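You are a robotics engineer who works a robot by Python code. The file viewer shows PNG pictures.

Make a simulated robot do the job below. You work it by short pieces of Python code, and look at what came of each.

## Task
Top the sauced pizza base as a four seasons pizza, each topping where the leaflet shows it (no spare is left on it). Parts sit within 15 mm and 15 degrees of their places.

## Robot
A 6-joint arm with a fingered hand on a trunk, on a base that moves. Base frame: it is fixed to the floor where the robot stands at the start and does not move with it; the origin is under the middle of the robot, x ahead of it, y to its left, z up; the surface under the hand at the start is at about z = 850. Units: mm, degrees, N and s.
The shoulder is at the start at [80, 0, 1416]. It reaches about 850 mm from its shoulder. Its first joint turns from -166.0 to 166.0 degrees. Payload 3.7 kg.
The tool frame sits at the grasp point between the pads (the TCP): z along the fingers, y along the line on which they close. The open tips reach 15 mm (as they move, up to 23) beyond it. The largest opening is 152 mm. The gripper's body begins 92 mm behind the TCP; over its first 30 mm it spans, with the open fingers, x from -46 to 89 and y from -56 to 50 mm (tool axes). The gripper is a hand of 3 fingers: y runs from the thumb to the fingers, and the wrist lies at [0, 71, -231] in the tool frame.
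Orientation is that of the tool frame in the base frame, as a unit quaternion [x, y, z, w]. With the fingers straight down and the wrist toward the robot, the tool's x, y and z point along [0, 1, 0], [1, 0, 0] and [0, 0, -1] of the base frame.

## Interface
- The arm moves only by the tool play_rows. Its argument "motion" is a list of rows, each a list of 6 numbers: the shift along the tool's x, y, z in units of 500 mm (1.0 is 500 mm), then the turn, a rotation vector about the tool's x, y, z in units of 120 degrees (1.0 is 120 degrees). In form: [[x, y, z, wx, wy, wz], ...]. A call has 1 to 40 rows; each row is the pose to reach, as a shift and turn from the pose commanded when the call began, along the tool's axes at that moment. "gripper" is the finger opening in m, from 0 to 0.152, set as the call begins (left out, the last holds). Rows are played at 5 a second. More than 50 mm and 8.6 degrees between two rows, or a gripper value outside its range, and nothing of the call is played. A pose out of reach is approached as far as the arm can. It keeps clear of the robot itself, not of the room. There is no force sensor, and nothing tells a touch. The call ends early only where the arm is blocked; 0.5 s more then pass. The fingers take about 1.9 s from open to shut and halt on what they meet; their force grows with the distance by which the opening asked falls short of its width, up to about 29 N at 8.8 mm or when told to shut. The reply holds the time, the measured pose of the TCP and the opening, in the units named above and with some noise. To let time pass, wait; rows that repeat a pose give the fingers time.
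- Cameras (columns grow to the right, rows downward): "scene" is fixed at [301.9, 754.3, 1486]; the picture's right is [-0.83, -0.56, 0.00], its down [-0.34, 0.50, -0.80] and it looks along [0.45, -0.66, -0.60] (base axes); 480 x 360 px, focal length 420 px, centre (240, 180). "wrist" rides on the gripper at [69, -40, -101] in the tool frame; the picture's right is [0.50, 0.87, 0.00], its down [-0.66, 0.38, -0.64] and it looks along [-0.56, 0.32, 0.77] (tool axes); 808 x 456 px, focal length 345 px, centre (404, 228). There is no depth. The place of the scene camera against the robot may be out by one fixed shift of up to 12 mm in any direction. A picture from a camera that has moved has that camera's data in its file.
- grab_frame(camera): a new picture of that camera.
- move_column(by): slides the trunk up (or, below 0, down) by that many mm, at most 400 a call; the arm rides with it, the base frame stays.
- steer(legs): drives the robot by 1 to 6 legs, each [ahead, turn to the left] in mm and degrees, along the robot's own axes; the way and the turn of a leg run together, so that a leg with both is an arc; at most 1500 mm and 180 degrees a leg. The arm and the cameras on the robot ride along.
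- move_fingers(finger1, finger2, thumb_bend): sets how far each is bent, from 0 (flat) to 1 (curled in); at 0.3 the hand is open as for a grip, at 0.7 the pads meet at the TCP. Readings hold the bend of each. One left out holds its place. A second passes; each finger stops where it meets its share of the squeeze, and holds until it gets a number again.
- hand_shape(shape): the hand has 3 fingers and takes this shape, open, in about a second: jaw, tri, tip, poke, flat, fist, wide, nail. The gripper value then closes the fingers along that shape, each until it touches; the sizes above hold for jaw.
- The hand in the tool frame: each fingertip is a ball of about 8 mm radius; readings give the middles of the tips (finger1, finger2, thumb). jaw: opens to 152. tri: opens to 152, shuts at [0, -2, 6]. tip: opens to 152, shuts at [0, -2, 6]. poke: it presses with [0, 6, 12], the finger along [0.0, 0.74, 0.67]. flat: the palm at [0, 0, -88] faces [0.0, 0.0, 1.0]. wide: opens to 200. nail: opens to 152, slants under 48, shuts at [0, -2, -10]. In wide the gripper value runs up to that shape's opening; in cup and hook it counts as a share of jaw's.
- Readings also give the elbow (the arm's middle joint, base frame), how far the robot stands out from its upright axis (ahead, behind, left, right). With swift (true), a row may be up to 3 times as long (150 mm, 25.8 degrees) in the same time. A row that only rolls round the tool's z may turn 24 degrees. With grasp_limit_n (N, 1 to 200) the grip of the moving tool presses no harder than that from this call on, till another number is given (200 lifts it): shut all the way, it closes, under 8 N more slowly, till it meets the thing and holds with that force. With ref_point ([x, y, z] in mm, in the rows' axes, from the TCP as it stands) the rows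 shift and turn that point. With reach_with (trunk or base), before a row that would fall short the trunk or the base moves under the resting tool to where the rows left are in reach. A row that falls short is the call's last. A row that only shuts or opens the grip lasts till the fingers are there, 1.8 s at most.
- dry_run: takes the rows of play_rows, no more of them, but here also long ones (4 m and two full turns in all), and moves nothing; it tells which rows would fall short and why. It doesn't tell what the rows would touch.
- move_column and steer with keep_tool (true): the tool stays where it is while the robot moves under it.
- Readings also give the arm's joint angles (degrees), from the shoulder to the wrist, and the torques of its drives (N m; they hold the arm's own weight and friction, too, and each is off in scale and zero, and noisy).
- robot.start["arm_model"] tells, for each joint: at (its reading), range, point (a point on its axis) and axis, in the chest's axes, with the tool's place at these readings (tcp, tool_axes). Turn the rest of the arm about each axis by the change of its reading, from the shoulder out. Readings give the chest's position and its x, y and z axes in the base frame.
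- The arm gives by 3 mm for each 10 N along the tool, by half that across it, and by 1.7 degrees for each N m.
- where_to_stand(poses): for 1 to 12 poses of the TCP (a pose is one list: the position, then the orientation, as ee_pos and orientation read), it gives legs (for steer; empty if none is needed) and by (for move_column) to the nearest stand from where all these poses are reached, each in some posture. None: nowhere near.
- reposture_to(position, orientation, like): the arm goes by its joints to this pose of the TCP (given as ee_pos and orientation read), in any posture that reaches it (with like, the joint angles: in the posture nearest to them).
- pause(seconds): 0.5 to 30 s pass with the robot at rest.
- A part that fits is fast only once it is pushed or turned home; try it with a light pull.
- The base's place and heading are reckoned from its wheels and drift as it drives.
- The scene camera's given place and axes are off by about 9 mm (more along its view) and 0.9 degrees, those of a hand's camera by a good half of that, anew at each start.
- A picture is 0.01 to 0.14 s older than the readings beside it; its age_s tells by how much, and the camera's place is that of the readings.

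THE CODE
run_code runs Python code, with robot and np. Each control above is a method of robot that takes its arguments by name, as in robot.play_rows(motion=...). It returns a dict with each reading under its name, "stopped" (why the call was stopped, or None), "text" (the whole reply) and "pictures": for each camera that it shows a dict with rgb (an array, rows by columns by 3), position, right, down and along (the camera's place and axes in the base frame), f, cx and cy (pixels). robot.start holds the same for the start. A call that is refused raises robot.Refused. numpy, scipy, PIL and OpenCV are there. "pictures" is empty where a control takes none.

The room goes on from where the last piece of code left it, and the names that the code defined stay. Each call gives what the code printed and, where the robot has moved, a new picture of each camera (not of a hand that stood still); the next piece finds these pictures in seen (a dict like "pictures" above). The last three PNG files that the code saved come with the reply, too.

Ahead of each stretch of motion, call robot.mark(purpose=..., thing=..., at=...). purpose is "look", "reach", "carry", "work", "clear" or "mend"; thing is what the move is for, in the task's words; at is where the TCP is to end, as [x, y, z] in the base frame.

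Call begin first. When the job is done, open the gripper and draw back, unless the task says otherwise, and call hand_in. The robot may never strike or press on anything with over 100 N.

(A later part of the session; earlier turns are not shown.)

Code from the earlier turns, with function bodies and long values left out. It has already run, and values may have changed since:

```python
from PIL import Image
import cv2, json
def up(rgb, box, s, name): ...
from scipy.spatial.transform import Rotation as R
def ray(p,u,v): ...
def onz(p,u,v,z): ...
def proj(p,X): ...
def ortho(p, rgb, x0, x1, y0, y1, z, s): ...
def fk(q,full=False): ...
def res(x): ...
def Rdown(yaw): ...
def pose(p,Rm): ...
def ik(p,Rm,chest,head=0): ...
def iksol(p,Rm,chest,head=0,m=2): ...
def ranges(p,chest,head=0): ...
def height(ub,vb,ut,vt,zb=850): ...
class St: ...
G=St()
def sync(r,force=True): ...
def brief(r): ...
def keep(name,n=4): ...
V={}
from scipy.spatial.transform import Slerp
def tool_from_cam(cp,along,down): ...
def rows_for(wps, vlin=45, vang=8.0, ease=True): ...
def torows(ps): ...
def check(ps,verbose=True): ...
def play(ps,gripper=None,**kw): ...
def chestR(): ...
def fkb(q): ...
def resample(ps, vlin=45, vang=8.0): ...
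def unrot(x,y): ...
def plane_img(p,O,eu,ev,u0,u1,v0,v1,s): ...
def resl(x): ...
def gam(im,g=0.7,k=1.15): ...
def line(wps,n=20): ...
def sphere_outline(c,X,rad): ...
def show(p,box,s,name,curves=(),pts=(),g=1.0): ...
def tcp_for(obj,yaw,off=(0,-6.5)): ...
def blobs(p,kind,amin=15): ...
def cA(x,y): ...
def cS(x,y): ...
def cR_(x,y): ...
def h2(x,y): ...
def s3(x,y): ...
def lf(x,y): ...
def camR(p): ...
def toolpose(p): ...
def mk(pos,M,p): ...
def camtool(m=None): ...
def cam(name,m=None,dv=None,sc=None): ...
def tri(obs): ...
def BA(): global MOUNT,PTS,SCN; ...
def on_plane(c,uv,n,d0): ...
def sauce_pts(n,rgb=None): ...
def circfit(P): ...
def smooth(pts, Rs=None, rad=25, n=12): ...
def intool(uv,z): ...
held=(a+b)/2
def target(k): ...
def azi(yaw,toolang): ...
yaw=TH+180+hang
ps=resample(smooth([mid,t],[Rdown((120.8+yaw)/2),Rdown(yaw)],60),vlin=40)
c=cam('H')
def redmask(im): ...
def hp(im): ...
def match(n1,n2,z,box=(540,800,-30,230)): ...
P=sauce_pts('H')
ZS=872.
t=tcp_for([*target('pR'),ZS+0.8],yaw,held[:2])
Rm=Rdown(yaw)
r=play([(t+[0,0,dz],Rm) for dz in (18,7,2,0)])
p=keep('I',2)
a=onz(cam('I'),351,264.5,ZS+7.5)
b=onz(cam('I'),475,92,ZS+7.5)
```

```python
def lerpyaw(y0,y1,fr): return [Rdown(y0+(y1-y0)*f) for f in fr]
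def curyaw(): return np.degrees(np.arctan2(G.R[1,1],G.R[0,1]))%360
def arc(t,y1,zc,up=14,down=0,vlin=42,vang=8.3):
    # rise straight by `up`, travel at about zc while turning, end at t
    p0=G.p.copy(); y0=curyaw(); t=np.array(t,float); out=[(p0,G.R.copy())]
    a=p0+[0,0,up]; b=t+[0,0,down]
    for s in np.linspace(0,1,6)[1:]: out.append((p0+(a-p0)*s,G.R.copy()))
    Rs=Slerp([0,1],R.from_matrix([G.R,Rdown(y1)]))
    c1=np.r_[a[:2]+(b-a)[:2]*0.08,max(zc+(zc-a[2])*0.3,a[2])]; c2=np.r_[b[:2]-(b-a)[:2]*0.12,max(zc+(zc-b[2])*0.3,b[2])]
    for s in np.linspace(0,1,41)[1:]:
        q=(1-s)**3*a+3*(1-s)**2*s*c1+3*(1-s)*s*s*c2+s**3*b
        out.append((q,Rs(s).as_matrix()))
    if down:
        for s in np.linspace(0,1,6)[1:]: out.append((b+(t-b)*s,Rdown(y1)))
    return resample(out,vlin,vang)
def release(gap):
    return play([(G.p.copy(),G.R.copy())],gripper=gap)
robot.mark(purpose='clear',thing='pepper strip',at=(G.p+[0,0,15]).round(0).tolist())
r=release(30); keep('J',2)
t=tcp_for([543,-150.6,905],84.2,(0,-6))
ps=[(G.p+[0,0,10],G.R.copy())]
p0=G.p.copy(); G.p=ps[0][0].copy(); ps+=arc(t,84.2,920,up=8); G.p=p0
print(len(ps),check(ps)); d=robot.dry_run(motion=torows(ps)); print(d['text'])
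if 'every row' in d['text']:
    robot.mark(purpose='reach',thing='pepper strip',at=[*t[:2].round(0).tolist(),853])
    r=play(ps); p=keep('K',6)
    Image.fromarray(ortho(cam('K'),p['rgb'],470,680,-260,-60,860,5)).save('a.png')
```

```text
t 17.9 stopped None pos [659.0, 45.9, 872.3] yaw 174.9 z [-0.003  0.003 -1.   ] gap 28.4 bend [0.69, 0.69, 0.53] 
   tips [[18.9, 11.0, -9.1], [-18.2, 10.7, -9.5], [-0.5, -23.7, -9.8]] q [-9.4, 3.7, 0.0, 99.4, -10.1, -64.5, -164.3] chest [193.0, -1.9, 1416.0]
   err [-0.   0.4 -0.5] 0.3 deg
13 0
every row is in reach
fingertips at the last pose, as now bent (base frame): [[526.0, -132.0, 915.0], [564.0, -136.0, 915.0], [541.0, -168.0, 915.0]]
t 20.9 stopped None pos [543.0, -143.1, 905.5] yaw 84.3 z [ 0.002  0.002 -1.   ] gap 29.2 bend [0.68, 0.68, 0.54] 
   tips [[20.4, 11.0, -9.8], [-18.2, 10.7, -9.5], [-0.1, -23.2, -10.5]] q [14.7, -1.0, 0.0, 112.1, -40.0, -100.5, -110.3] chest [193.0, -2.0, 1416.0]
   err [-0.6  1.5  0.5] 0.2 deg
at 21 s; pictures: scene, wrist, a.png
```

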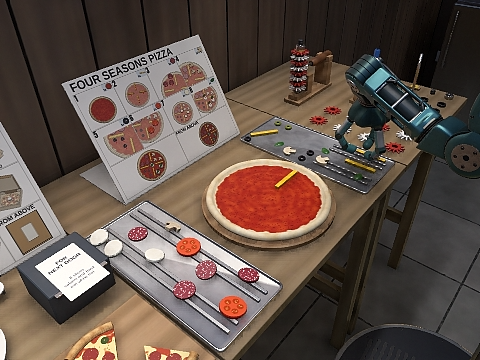

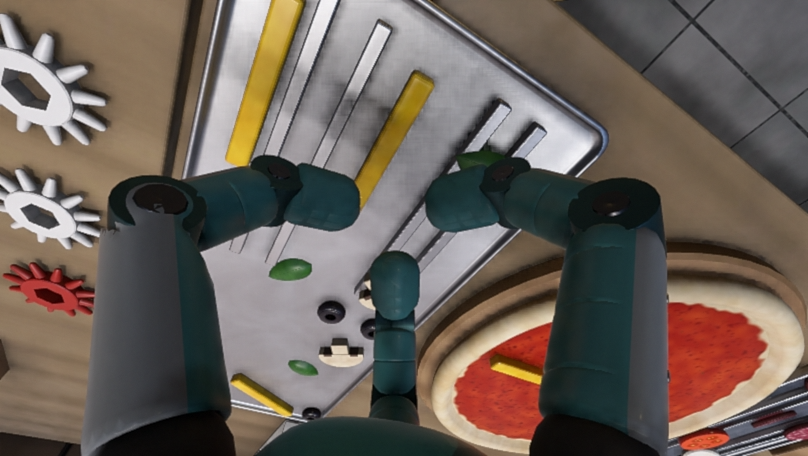

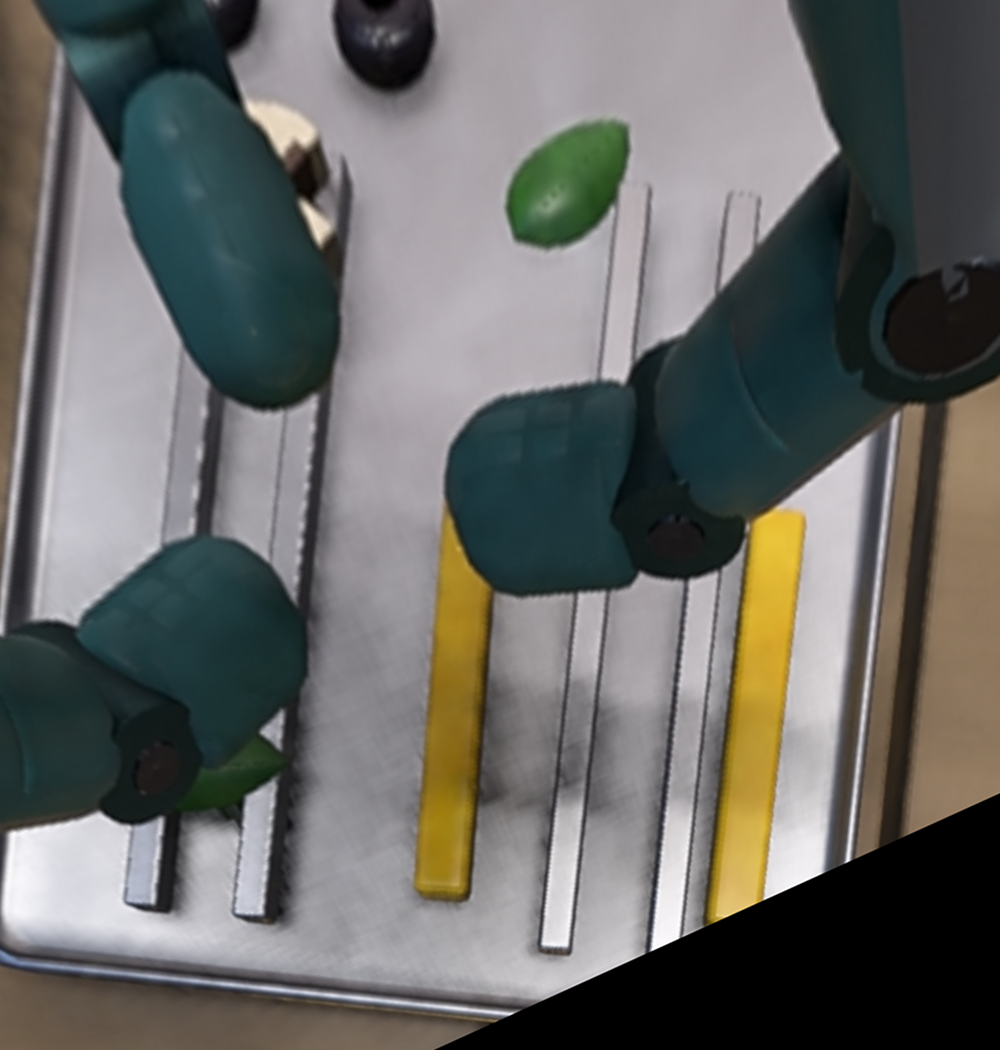

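```python
r=robot.move_fingers(finger1=0.43,finger2=0.43,thumb_bend=0.2); sync(r,False); brief(r); print(r['shape'])
p=keep('L',4)
Image.fromarray(ortho(cam('L'),p['rgb'],460,680,-260,-60,860,5)).save('a.png')
```

```text
t 22.2 stopped None pos [543.4, -142.7, 905.7] yaw 84.4 z [ 0.002  0.002 -1.   ] gap 53.1 bend [0.6, 0.6, 0.43] 
   tips [[29.8, 16.8, -4.7], [-28.4, 15.9, -4.5], [0.0, -44.9, 0.1]] q [14.6, -1.0, 0.0, 112.1, -40.0, -100.5, -110.5] chest [192.9, -1.9, 1416.0]
fingers
at 22 s; pictures: scene, wrist, a.png
```

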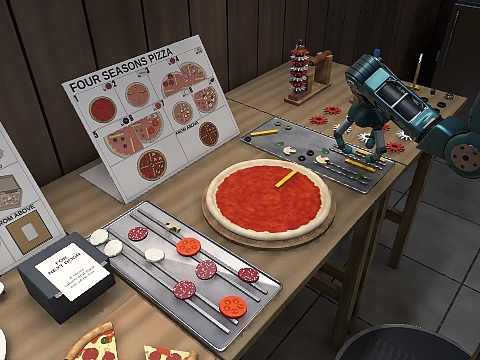

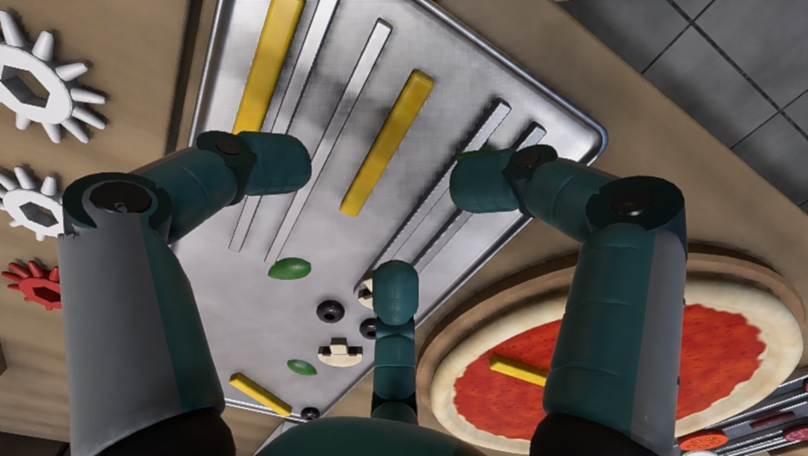

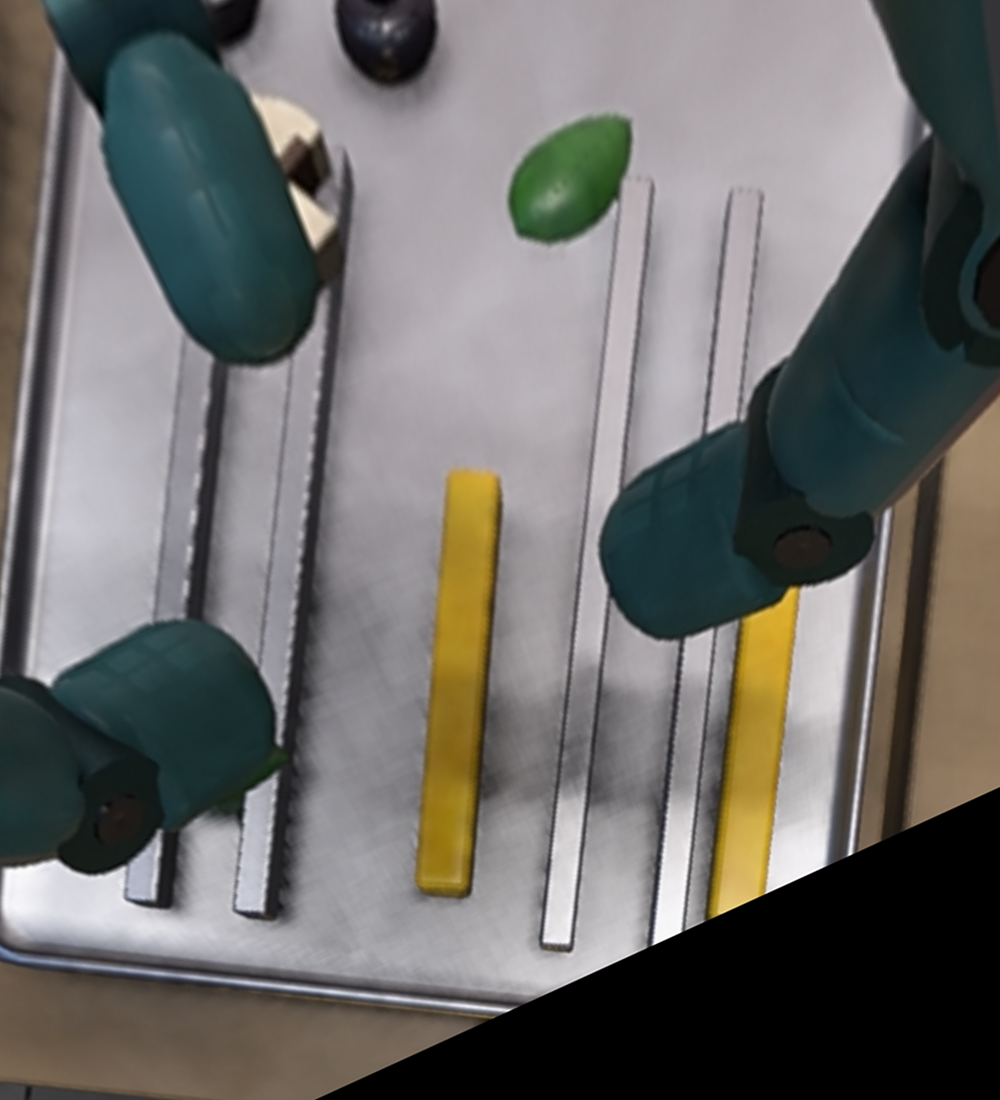

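```python
for i in range(3):
    b0=G.r['bend']; r=robot.pause(seconds=1.0); sync(r,False); brief(r)
    if np.allclose(b0,r['bend'],atol=0.011) or (r['bend'][0]<0.445 and r['bend'][2]<0.22): break
```

```text
t 23.2 stopped None pos [543.4, -142.7, 905.7] yaw 84.4 z [ 0.002  0.002 -1.   ] gap 68.4 bend [0.54, 0.54, 0.45] 
   tips [[36.3, 20.9, -2.4], [-35.4, 19.9, -1.9], [0.5, -54.6, 3.0]] q [14.6, -1.0, 0.0, 112.1, -40.0, -100.5, -110.5] chest [193.0, -1.9, 1416.0]
t 24.2 stopped None pos [543.4, -142.7, 905.7] yaw 84.4 z [ 0.002  0.002 -1.   ] gap 77.5 bend [0.51, 0.52, 0.45] 
   tips [[39.9, 23.0, 0.9], [-38.7, 22.4, 1.1], [0.1, -60.4, 3.8]] q [14.6, -1.0, 0.0, 112.1, -40.0, -100.5, -110.5] chest [193.0, -1.9, 1416.0]
t 25.2 stopped None pos [543.4, -142.7, 905.7] yaw 84.4 z [ 0.002  0.002 -1.   ] gap 87.0 bend [0.47, 0.48, 0.43] 
   tips [[45.4, 25.6, 4.0], [-44.2, 25.0, 2.8], [0.4, -66.7, 5.8]] q [14.6, -1.0, 0.0, 112.1, -40.0, -100.5, -110.5] chest [193.0, -1.9, 1416.0]
at 25 s; pictures: scene, wrist
```

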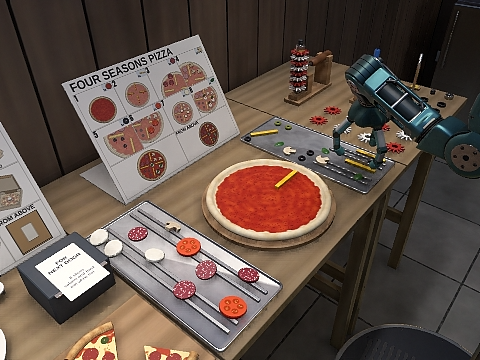

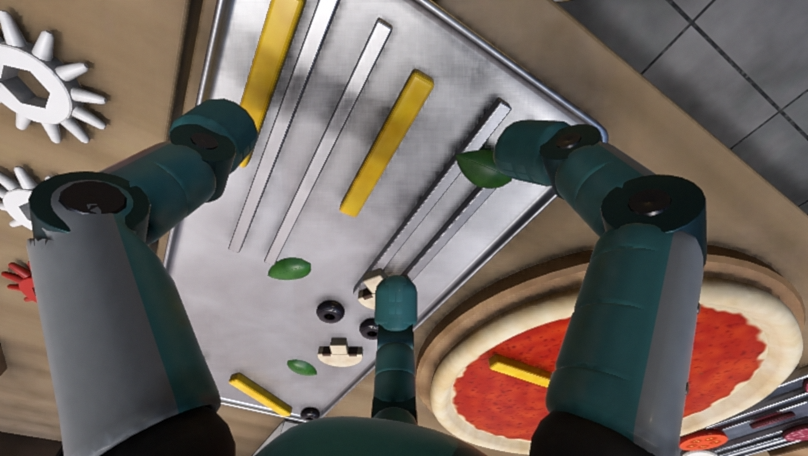

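```python
yaw=85.75
t=tcp_for([544.7,-151.8,888],yaw,(0,29))
robot.mark(purpose='reach',thing='pepper strip',at=[*t[:2].round(0).tolist(),868])
ps=resample(line([(t,Rdown(yaw))]),vlin=12); print(len(ps),check(ps))
r=play(ps,grasp_limit_n=8); print(r['shape'],r['joint torques'])
p=keep('M',4)
def tipsb(): return np.array([G.mp+G.mR@np.array(x) for x in G.r['fingertips']])
print(tipsb().round(1))
```

```text
4 0
t 26.5 stopped None pos [541.5, -181.0, 887.3] yaw 85.5 z [ 0.     0.008 -1.   ] gap 104.1 bend [0.43, 0.43, 0.37] 
   tips [[51.3, 30.2, 7.7], [-50.6, 29.6, 5.8], [0.1, -78.7, 5.9]] q [21.8, -0.1, 0.0, 107.4, -37.6, -92.7, -114.2] chest [193.0, -2.2, 1416.0]
   err [-1.1 -0.3 -0.7] 0.5 deg
fingers [-0.77, 3.12, -0.25, 4.93, -0.62, 0.41, 0.27]
[[ 492.7 -146.8  879.9]
 [ 594.3 -155.4  881.7]
 [ 535.3 -259.4  880.8]]
at 26 s; pictures: scene, wrist
```

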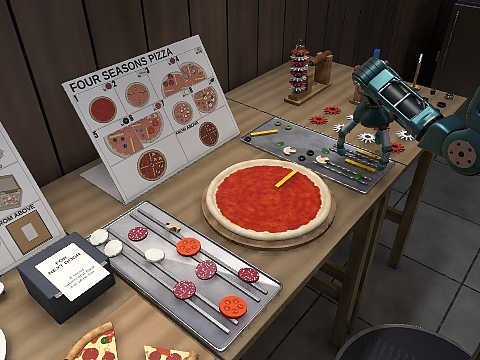

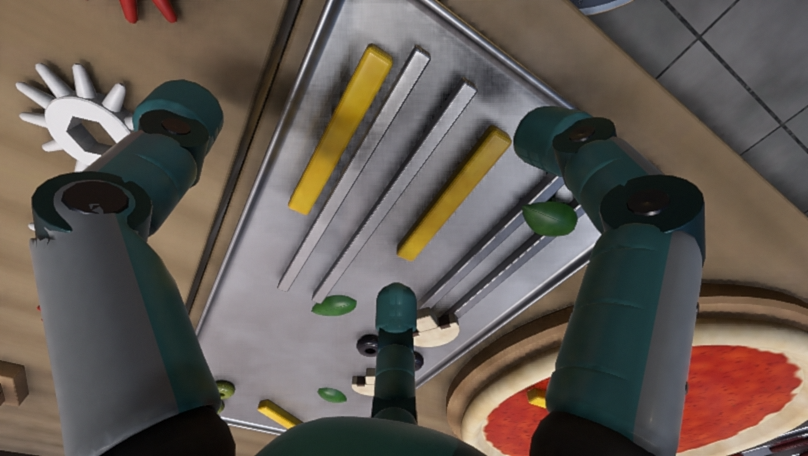

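```python
r=robot.move_fingers(finger1=0.425,finger2=0.412,thumb_bend=0.15); sync(r,False); brief(r)
print(tipsb().round(1))
p=keep('N',4)
Image.fromarray(ortho(cam('N'),p['rgb'],460,680,-300,-100,860,5)).save('a.png')
```

```text
t 27.7 stopped None pos [541.3, -180.5, 887.3] yaw 85.5 z [ 0.     0.006 -1.   ] gap 119.7 bend [0.42, 0.41, 0.33] 
   tips [[53.0, 30.5, 7.5], [-54.7, 31.8, 6.8], [0.1, -93.0, 0.1]] q [21.7, -0.2, 0.0, 107.4, -37.7, -92.7, -114.1] chest [193.0, -2.0, 1416.0]
[[ 490.8 -145.9  880. ]
 [ 598.3 -153.   880.7]
 [ 534.  -273.2  886.6]]
at 28 s; pictures: scene, wrist, a.png
```

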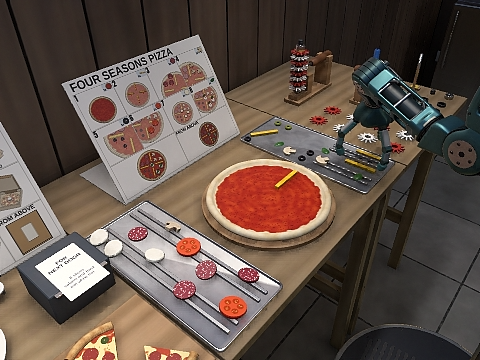

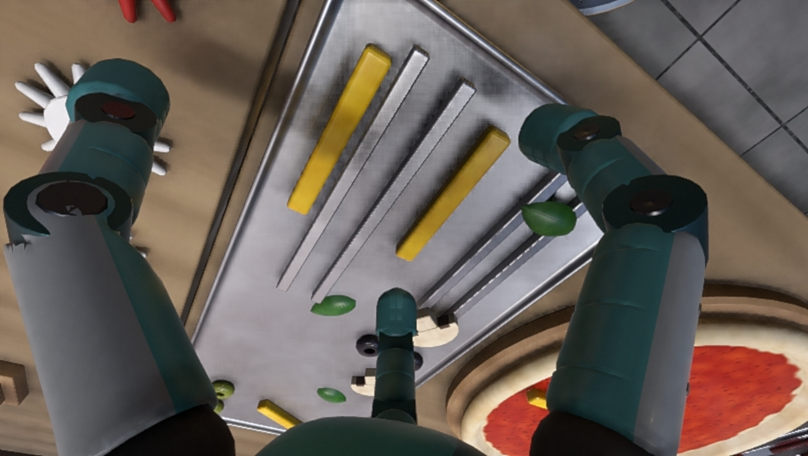

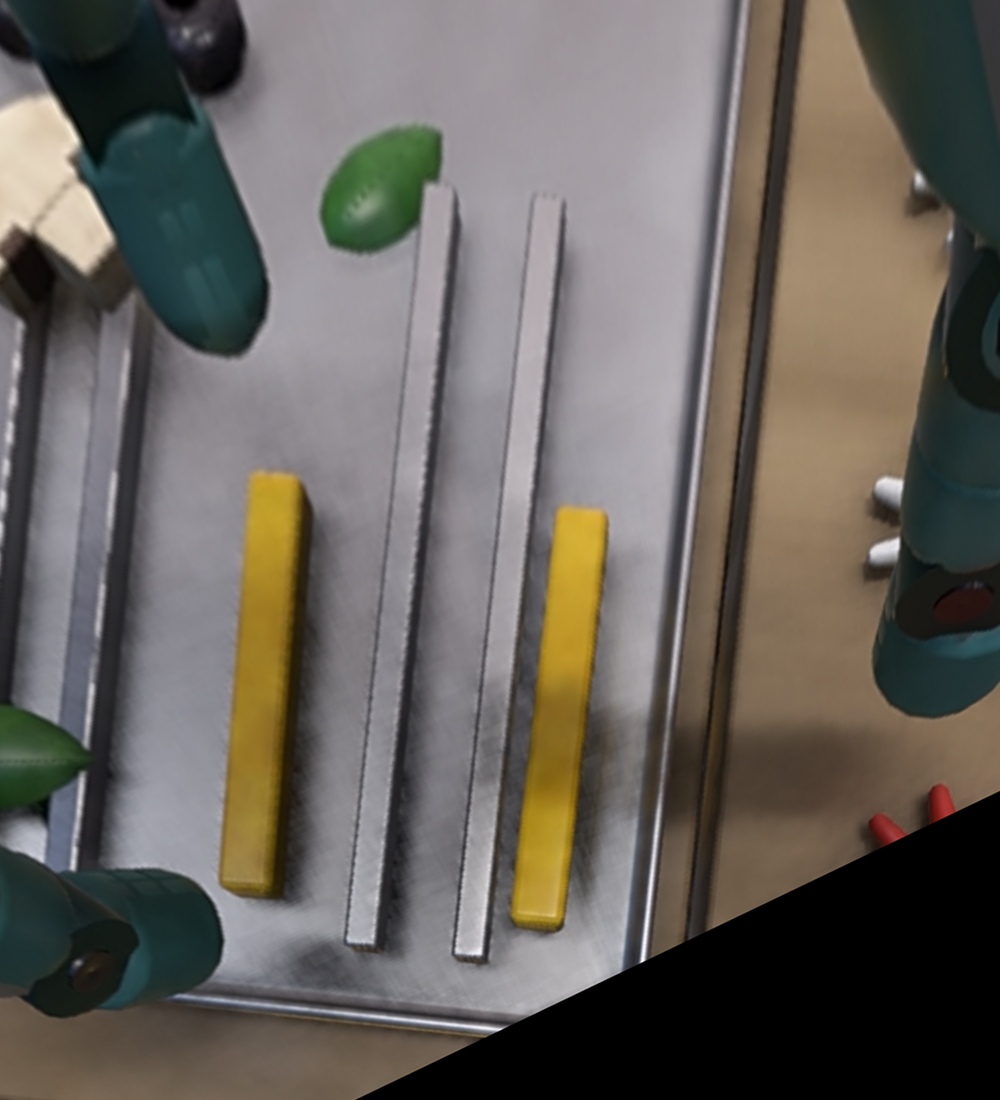

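```python
t=G.p+[0.8,0,0]; t[2]=868
r=play([(t+[0,0,dz],G.R.copy()) for dz in (10,3,0)]); print(r['joint torques']); print(tipsb().round(1))
p=keep('O',2)
```

```text
t 28.8 stopped None pos [542.2, -180.7, 868.7] yaw 85.4 z [-0.002  0.008 -1.   ] gap 124.1 bend [0.42, 0.41, 0.32] 
   tips [[52.6, 30.7, 6.1], [-54.7, 31.8, 6.8], [0.5, -97.5, -1.2]] q [21.8, -0.1, 0.0, 103.2, -37.5, -89.5, -111.7] chest [192.3, -1.7, 1416.1]
   err [-1.2  0.   0.7] 0.6 deg
[-0.5, 2.7, -0.06, 3.39, -0.27, 0.29, 0.24]
[[ 492.2 -145.8  863. ]
 [ 599.3 -153.3  862. ]
 [ 533.9 -277.9  869.1]]
at 29 s; pictures: scene, wrist
```

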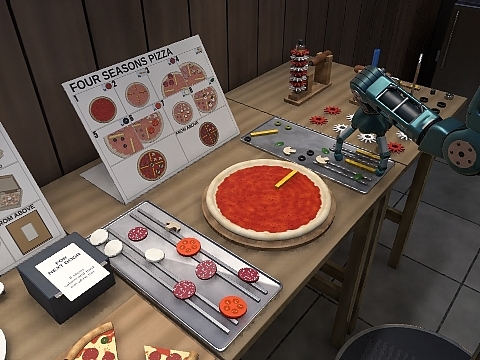

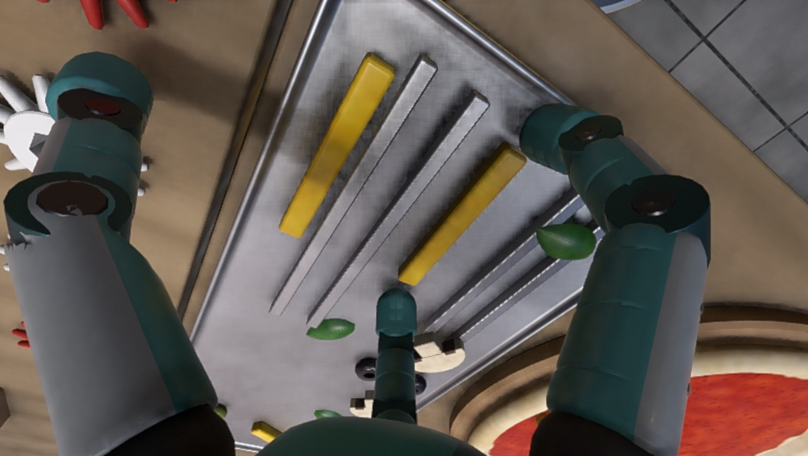

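```python
r=robot.move_fingers(finger1=0.5,finger2=0.5); sync(r,False); brief(r); print(r['joint torques']); print(tipsb().round(1))
p=keep('P',2)
show(p,(340,70,640,340),4,'a.png',g=0.7)
```

```text
t 29.8 stopped None pos [542.6, -180.7, 868.7] yaw 85.3 z [ 0.     0.008 -1.   ] gap 125.8 bend [0.44, 0.42, 0.3] 
   tips [[50.4, 28.7, 5.8], [-53.5, 31.6, 5.6], [-0.7, -102.0, -2.6]] q [21.8, -0.1, 0.0, 103.3, -37.4, -89.5, -111.6] chest [192.6, -1.8, 1416.0]
[-0.28, 1.96, 0.26, 3.01, -0.37, 0.54, 0.34]
[[ 494.7 -147.9  863.1]
 [ 598.5 -153.5  863.3]
 [ 534.9 -282.4  870.5]]
at 30 s; pictures: scene, wrist, a.png
```

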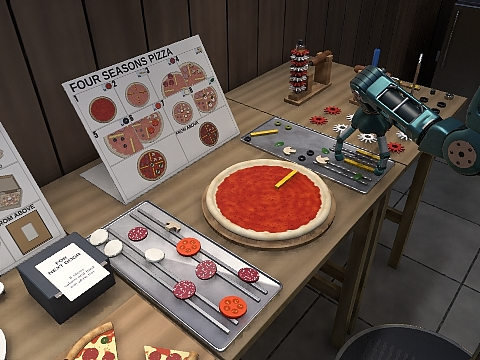

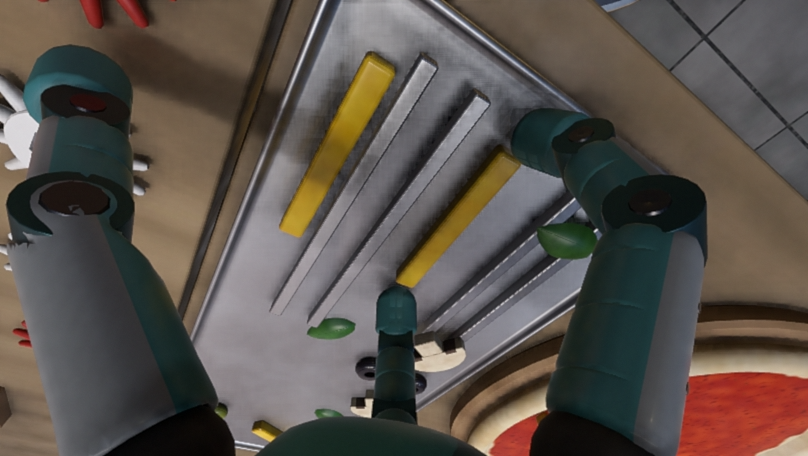

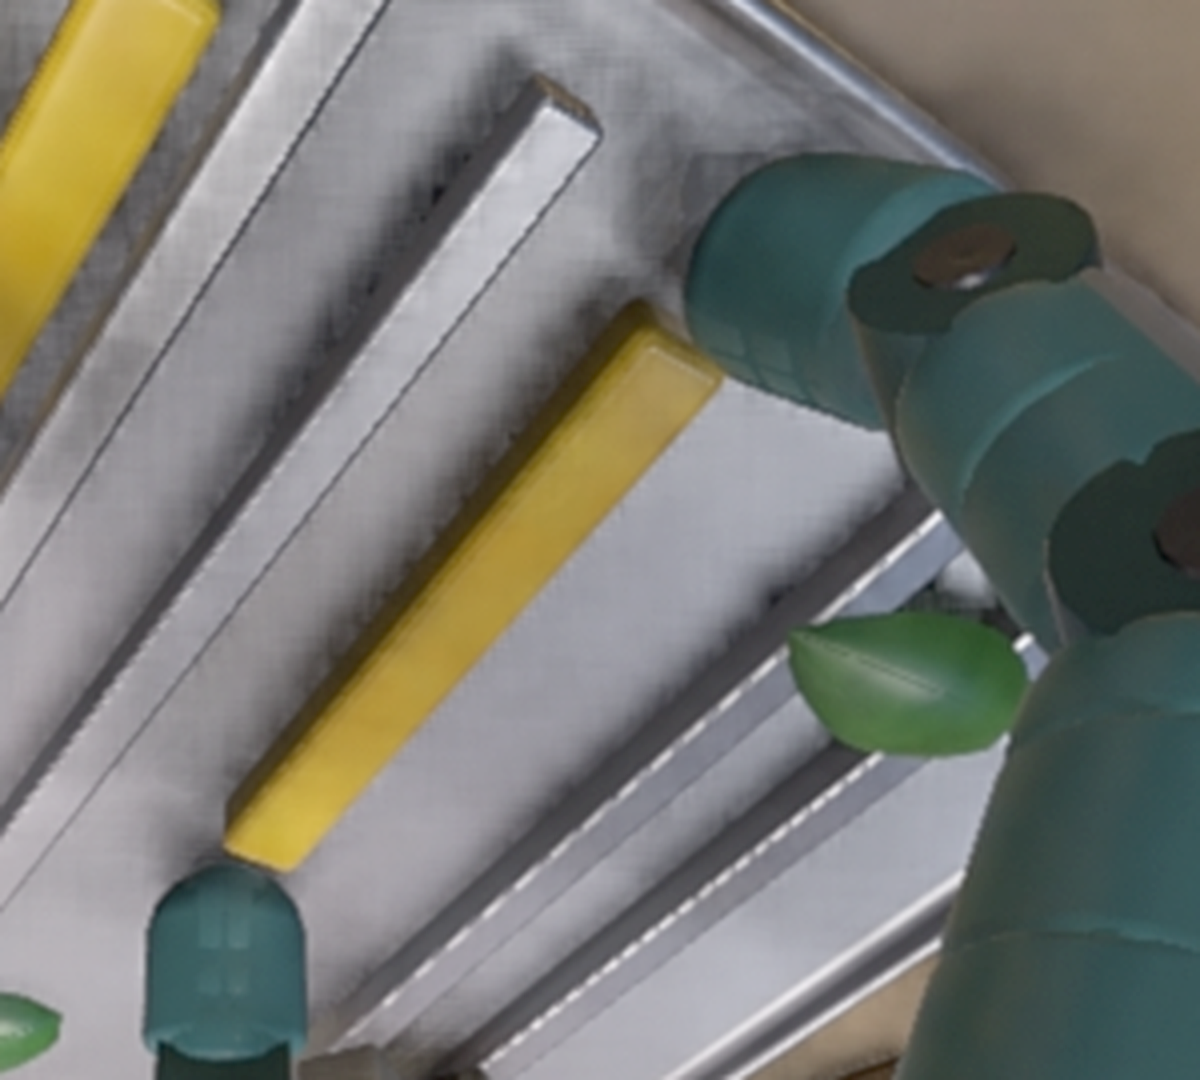

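```python
r=robot.pause(seconds=1.2); sync(r,False); brief(r); print(r['joint torques']); print(tipsb().round(1))
p=keep('P2',2)
show(p,(340,70,640,340),4,'a.png',g=0.7)
```

```text
t 31.0 stopped None pos [542.6, -180.8, 868.7] yaw 85.3 z [ 0.     0.008 -1.   ] gap 125.8 bend [0.44, 0.42, 0.28] 
   tips [[50.4, 28.7, 5.8], [-53.5, 31.6, 5.6], [-0.7, -102.0, -2.6]] q [21.8, -0.1, 0.0, 103.2, -37.4, -89.5, -111.6] chest [192.6, -1.7, 1416.0]
[-0.63, 2.31, -0.41, 3.44, -0.38, 0.4, 0.27]
[[ 494.7 -148.   863.1]
 [ 598.5 -153.6  863.3]
 [ 534.9 -282.5  870.5]]
at 31 s; pictures: scene, wrist, a.png
```

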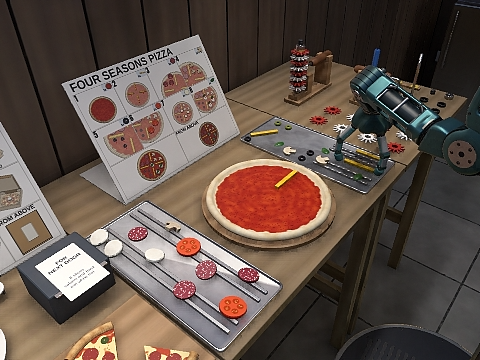

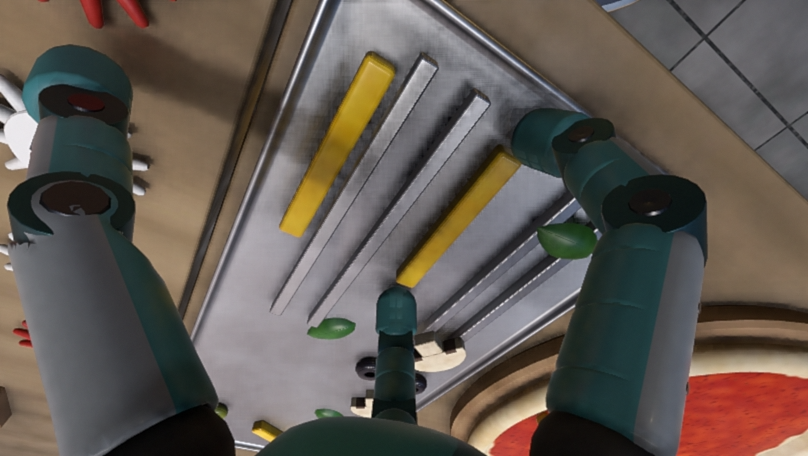

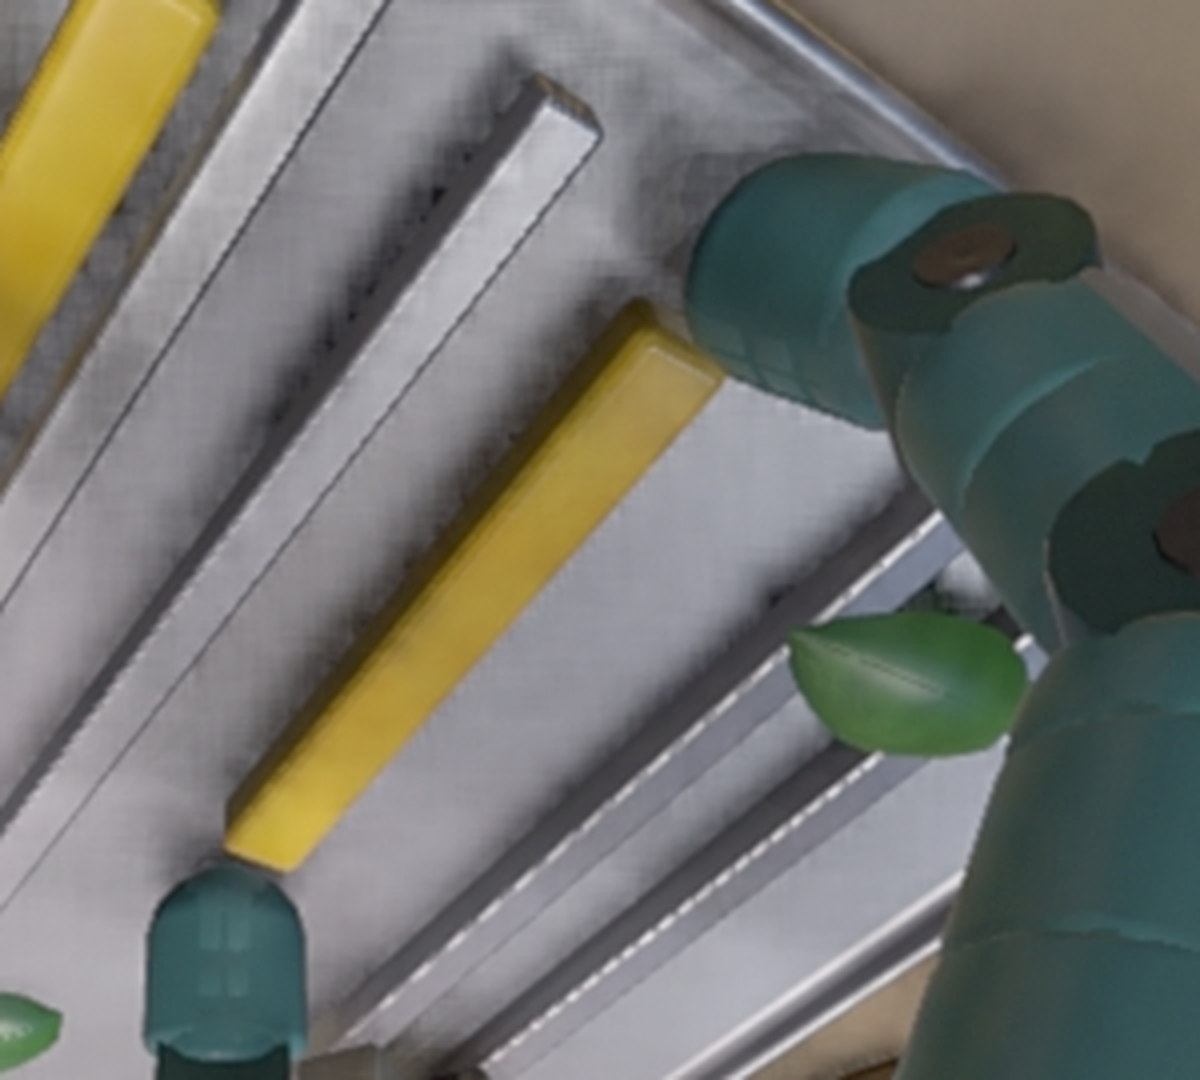

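```python
robot.mark(purpose='carry',thing='pepper strip',at=[741,66,888])
t=G.p.copy()
r=play([(t+[0,0,dz],G.R.copy()) for dz in (1.5,3,8,16,24)]); print(r['joint torques']); print(tipsb().round(1))
p=keep('Q',2)
show(p,(340,70,640,340),4,'a.png',g=0.7)
```

```text
t 32.3 stopped None pos [542.6, -181.8, 891.2] yaw 85.5 z [ 0.     0.006 -1.   ] gap 128.5 bend [0.45, 0.42, 0.17] 
   tips [[48.5, 27.7, 5.5], [-53.5, 31.6, 5.6], [0.2, -105.9, -4.5]] q [21.9, 0.2, 0.0, 107.8, -37.6, -93.2, -114.7] chest [193.0, -2.0, 1416.0]
   err [-0.8 -1.1 -0.8] 0.4 deg
[-0.48, 3.71, -0.73, 4.37, -0.49, 0.36, 0.24]
[[ 496.4 -150.4  885.9]
 [ 598.4 -154.4  885.8]
 [ 534.1 -287.4  895.1]]
at 32 s; pictures: scene, wrist, a.png
```

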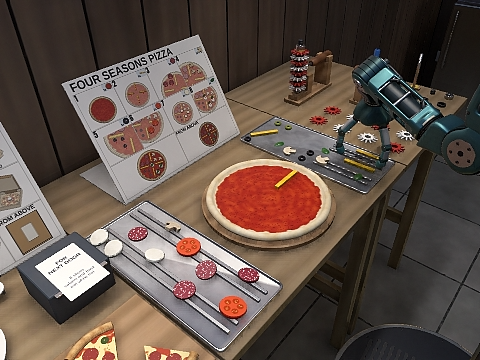

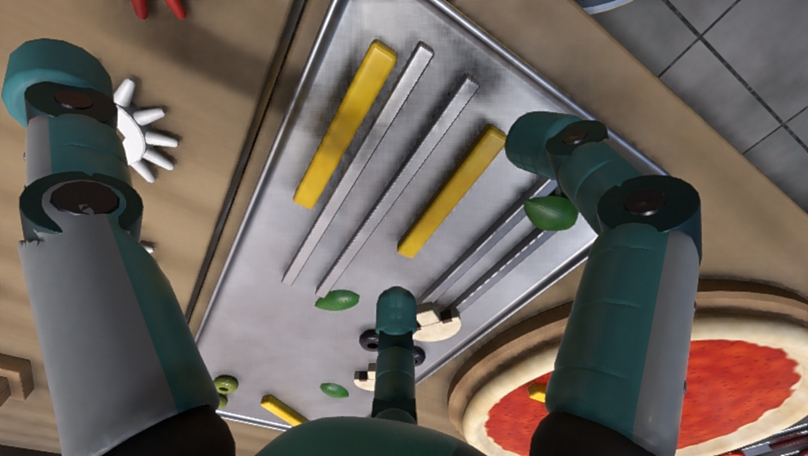

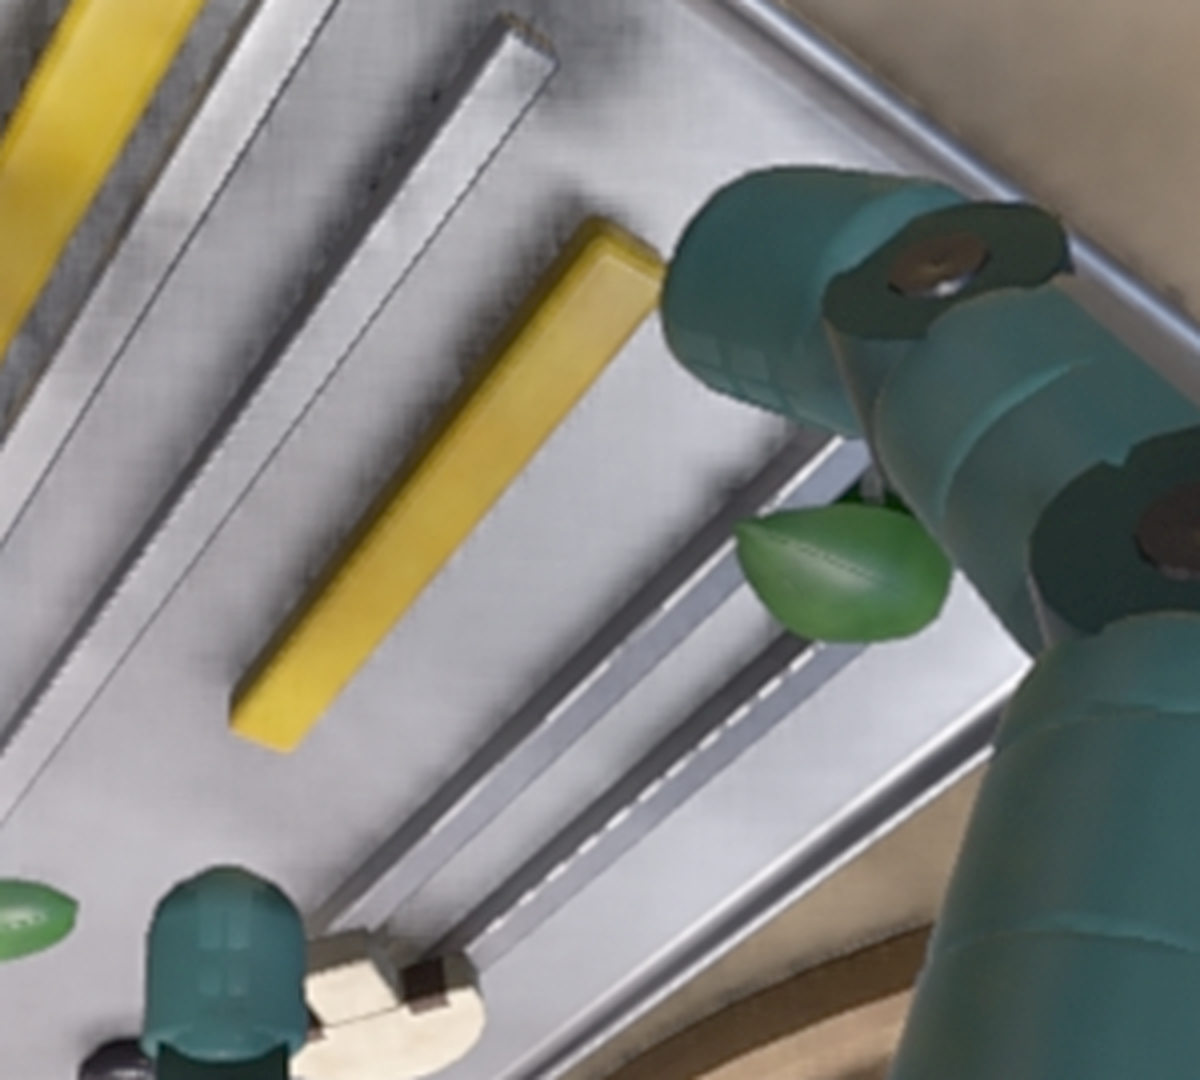

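```python
c=cam('Q'); cP=cam('P')
def q4(x,y): return (340+x/4,70+y/4)
print('P',onz(cP,*q4(685,358),860).round(1),onz(cP,*q4(258,860),860).round(1))
a=onz(c,*q4(636,260),860); b=onz(c,*q4(262,742),860); print('Q',a.round(1),b.round(1))
robot.mark(purpose='mend',thing='pepper strip',at=[544,-181,870])
r=robot.move_fingers(finger1=0.41,finger2=0.41); sync(r,False); brief(r); print(tipsb().round(1))
```

```text
P [ 504.6 -149.8  860. ] [ 586.6 -155.3  860. ]
Q [ 504.4 -149.7  860. ] [ 587.  -154.6  860. ]
t 33.1 stopped None pos [542.7, -181.8, 891.1] yaw 85.5 z [ 0.     0.006 -1.   ] gap 133.6 bend [0.41, 0.41, 0.18] 
   tips [[54.7, 31.7, 6.2], [-55.7, 32.0, 6.7], [0.2, -105.9, -4.5]] q [21.9, 0.3, 0.0, 107.7, -37.6, -93.2, -114.7] chest [193.0, -1.9, 1416.0]
[[ 490.6 -145.9  885.1]
 [ 600.7 -154.2  884.6]
 [ 534.2 -287.4  895. ]]
at 33 s; pictures: scene, wrist
```

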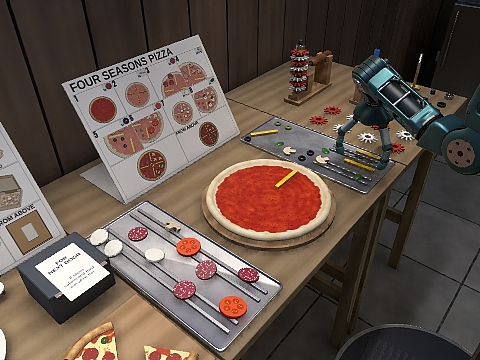

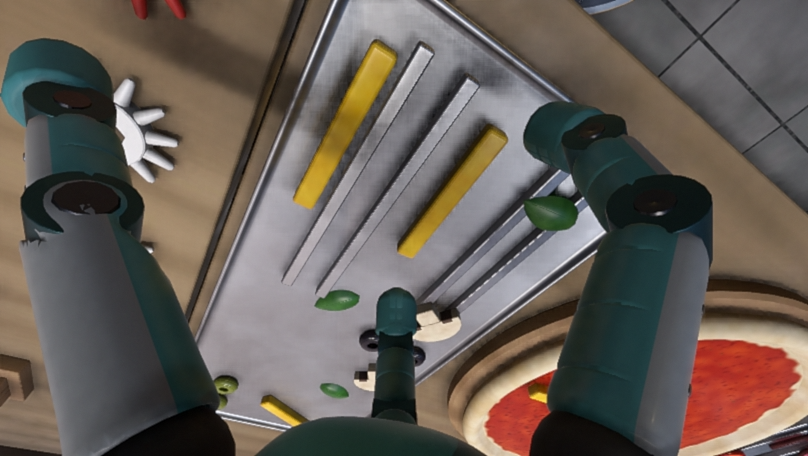

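```python
t=np.array([544.7,-180.7,870.7]); Rm=Rdown(86.7)
r=play([(t+[0,0,dz],Rm) for dz in (9,2.5,0)],grasp_limit_n=12); print(r['joint torques']); print(tipsb().round(1))
r=robot.move_fingers(finger1=0.52,finger2=0.52); sync(r,False); brief(r); print(r['joint torques']); print(tipsb().round(1))
p=keep('R',2)
show(p,(340,70,640,340),4,'a.png',g=0.7)
```

```text
t 34.2 stopped None pos [544.0, -179.3, 871.3] yaw 86.6 z [ 0.     0.004 -1.   ] gap 132.1 bend [0.41, 0.41, 0.28] 
   tips [[54.7, 31.7, 6.2], [-55.7, 32.0, 6.7], [0.4, -103.5, -4.8]] q [21.7, -0.2, 0.0, 103.8, -37.4, -89.2, -112.6] chest [192.9, -1.9, 1416.0]
   err [-0.7  1.4  0.6] 0.3 deg
[-0.09, 2.98, -0.41, 4.3, -0.52, 0.43, 0.22]
[[ 491.3 -144.4  865.2]
 [ 601.5 -150.7  864.7]
 [ 537.4 -282.6  875.7]]
t 35.1 stopped None pos [543.9, -179.2, 871.6] yaw 86.6 z [ 0.     0.004 -1.   ] gap 126.4 bend [0.45, 0.45, 0.28] 
   tips [[48.0, 27.8, 6.1], [-48.5, 28.0, 5.7], [0.0, -104.9, -5.4]] q [21.7, -0.2, 0.0, 103.8, -37.3, -89.3, -112.6] chest [192.9, -1.9, 1416.0]
[-0.47, 3.55, -0.14, 4.48, -0.48, 0.43, 0.28]
[[ 497.7 -148.5  865.6]
 [ 594.  -154.1  866. ]
 [ 537.6 -283.9  876.6]]
at 35 s; pictures: scene, wrist, a.png
```

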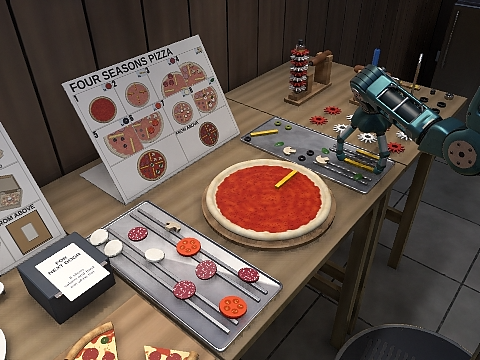

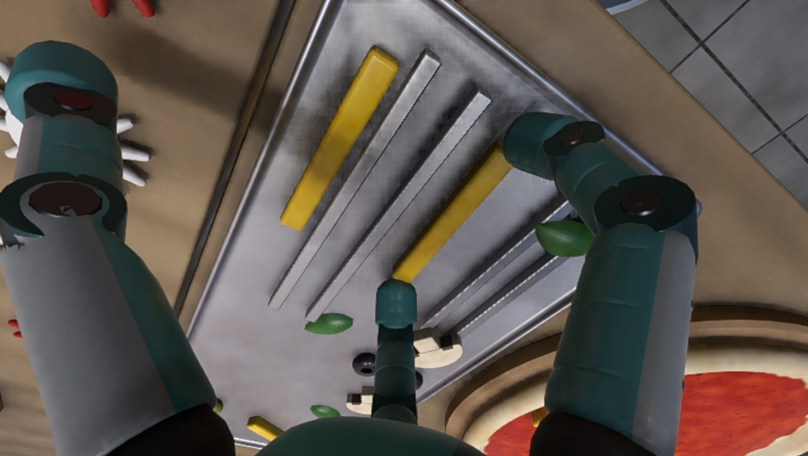

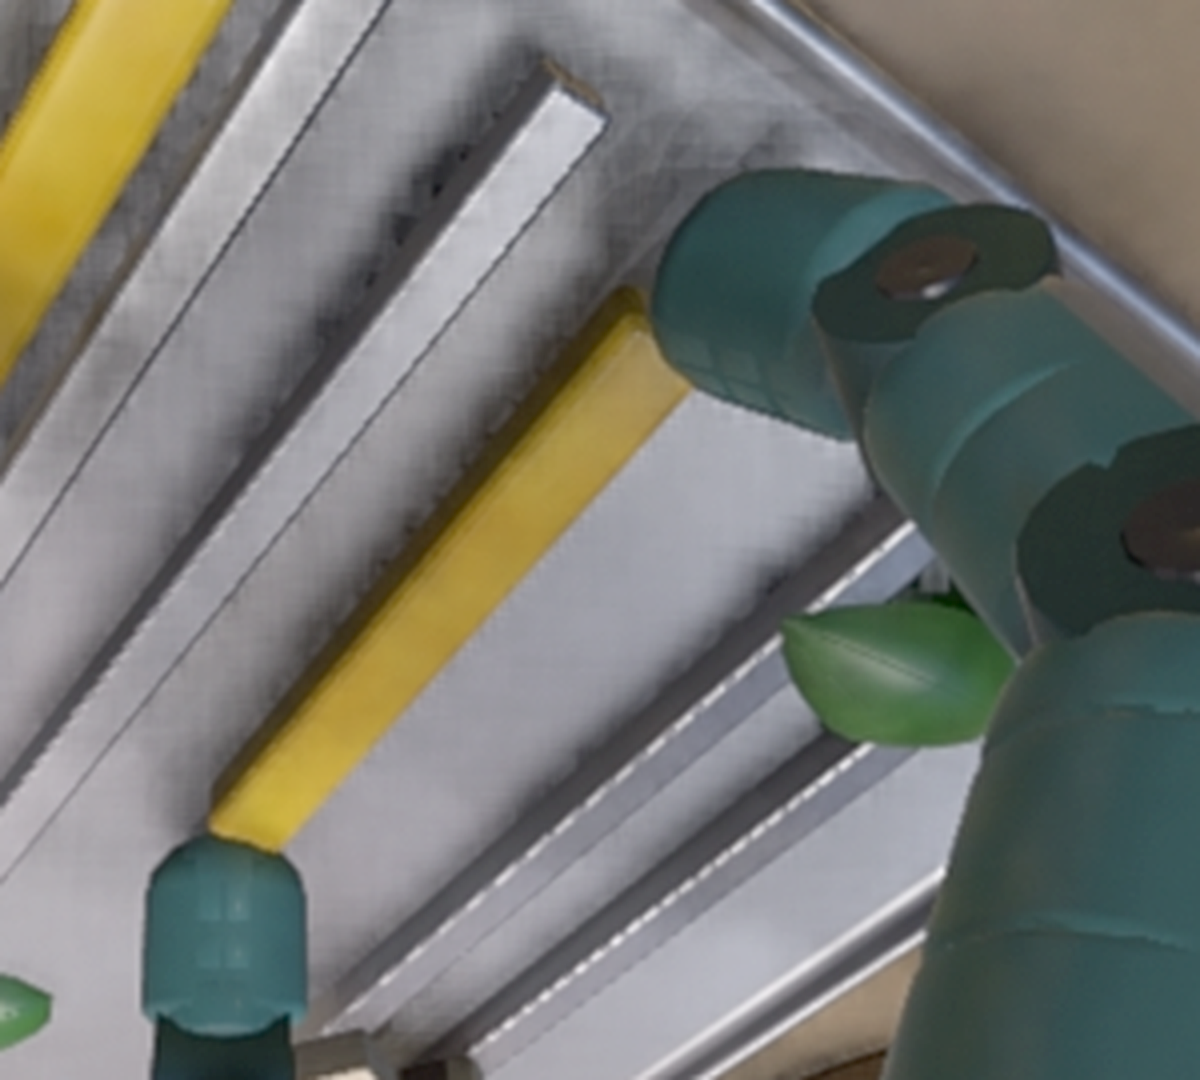

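```python
robot.mark(purpose='carry',thing='pepper strip',at=[741,66,890])
t=G.p.copy()
r=play([(t+[0,0,dz],G.R.copy()) for dz in (2,7,15,24)]); print(r['joint torques']); print(tipsb().round(1))
p=keep('S',2)
show(p,(340,70,640,340),4,'a.png',g=0.7)
```

```text
t 36.3 stopped None pos [543.7, -179.5, 894.3] yaw 86.6 z [ 0.     0.002 -1.   ] gap 126.3 bend [0.45, 0.45, 0.28] 
   tips [[48.0, 27.8, 6.1], [-48.5, 28.0, 5.7], [0.0, -104.9, -5.4]] q [21.6, 0.2, 0.0, 108.5, -37.5, -93.3, -115.7] chest [192.9, -1.9, 1416.0]
   err [-1.   1.2 -0.4] 0.2 deg
[-0.73, 3.77, -0.39, 4.25, -0.55, 0.34, 0.26]
[[ 497.5 -148.9  888.3]
 [ 593.8 -154.4  888.7]
 [ 537.4 -284.2  899.5]]
at 36 s; pictures: scene, wrist, a.png
```

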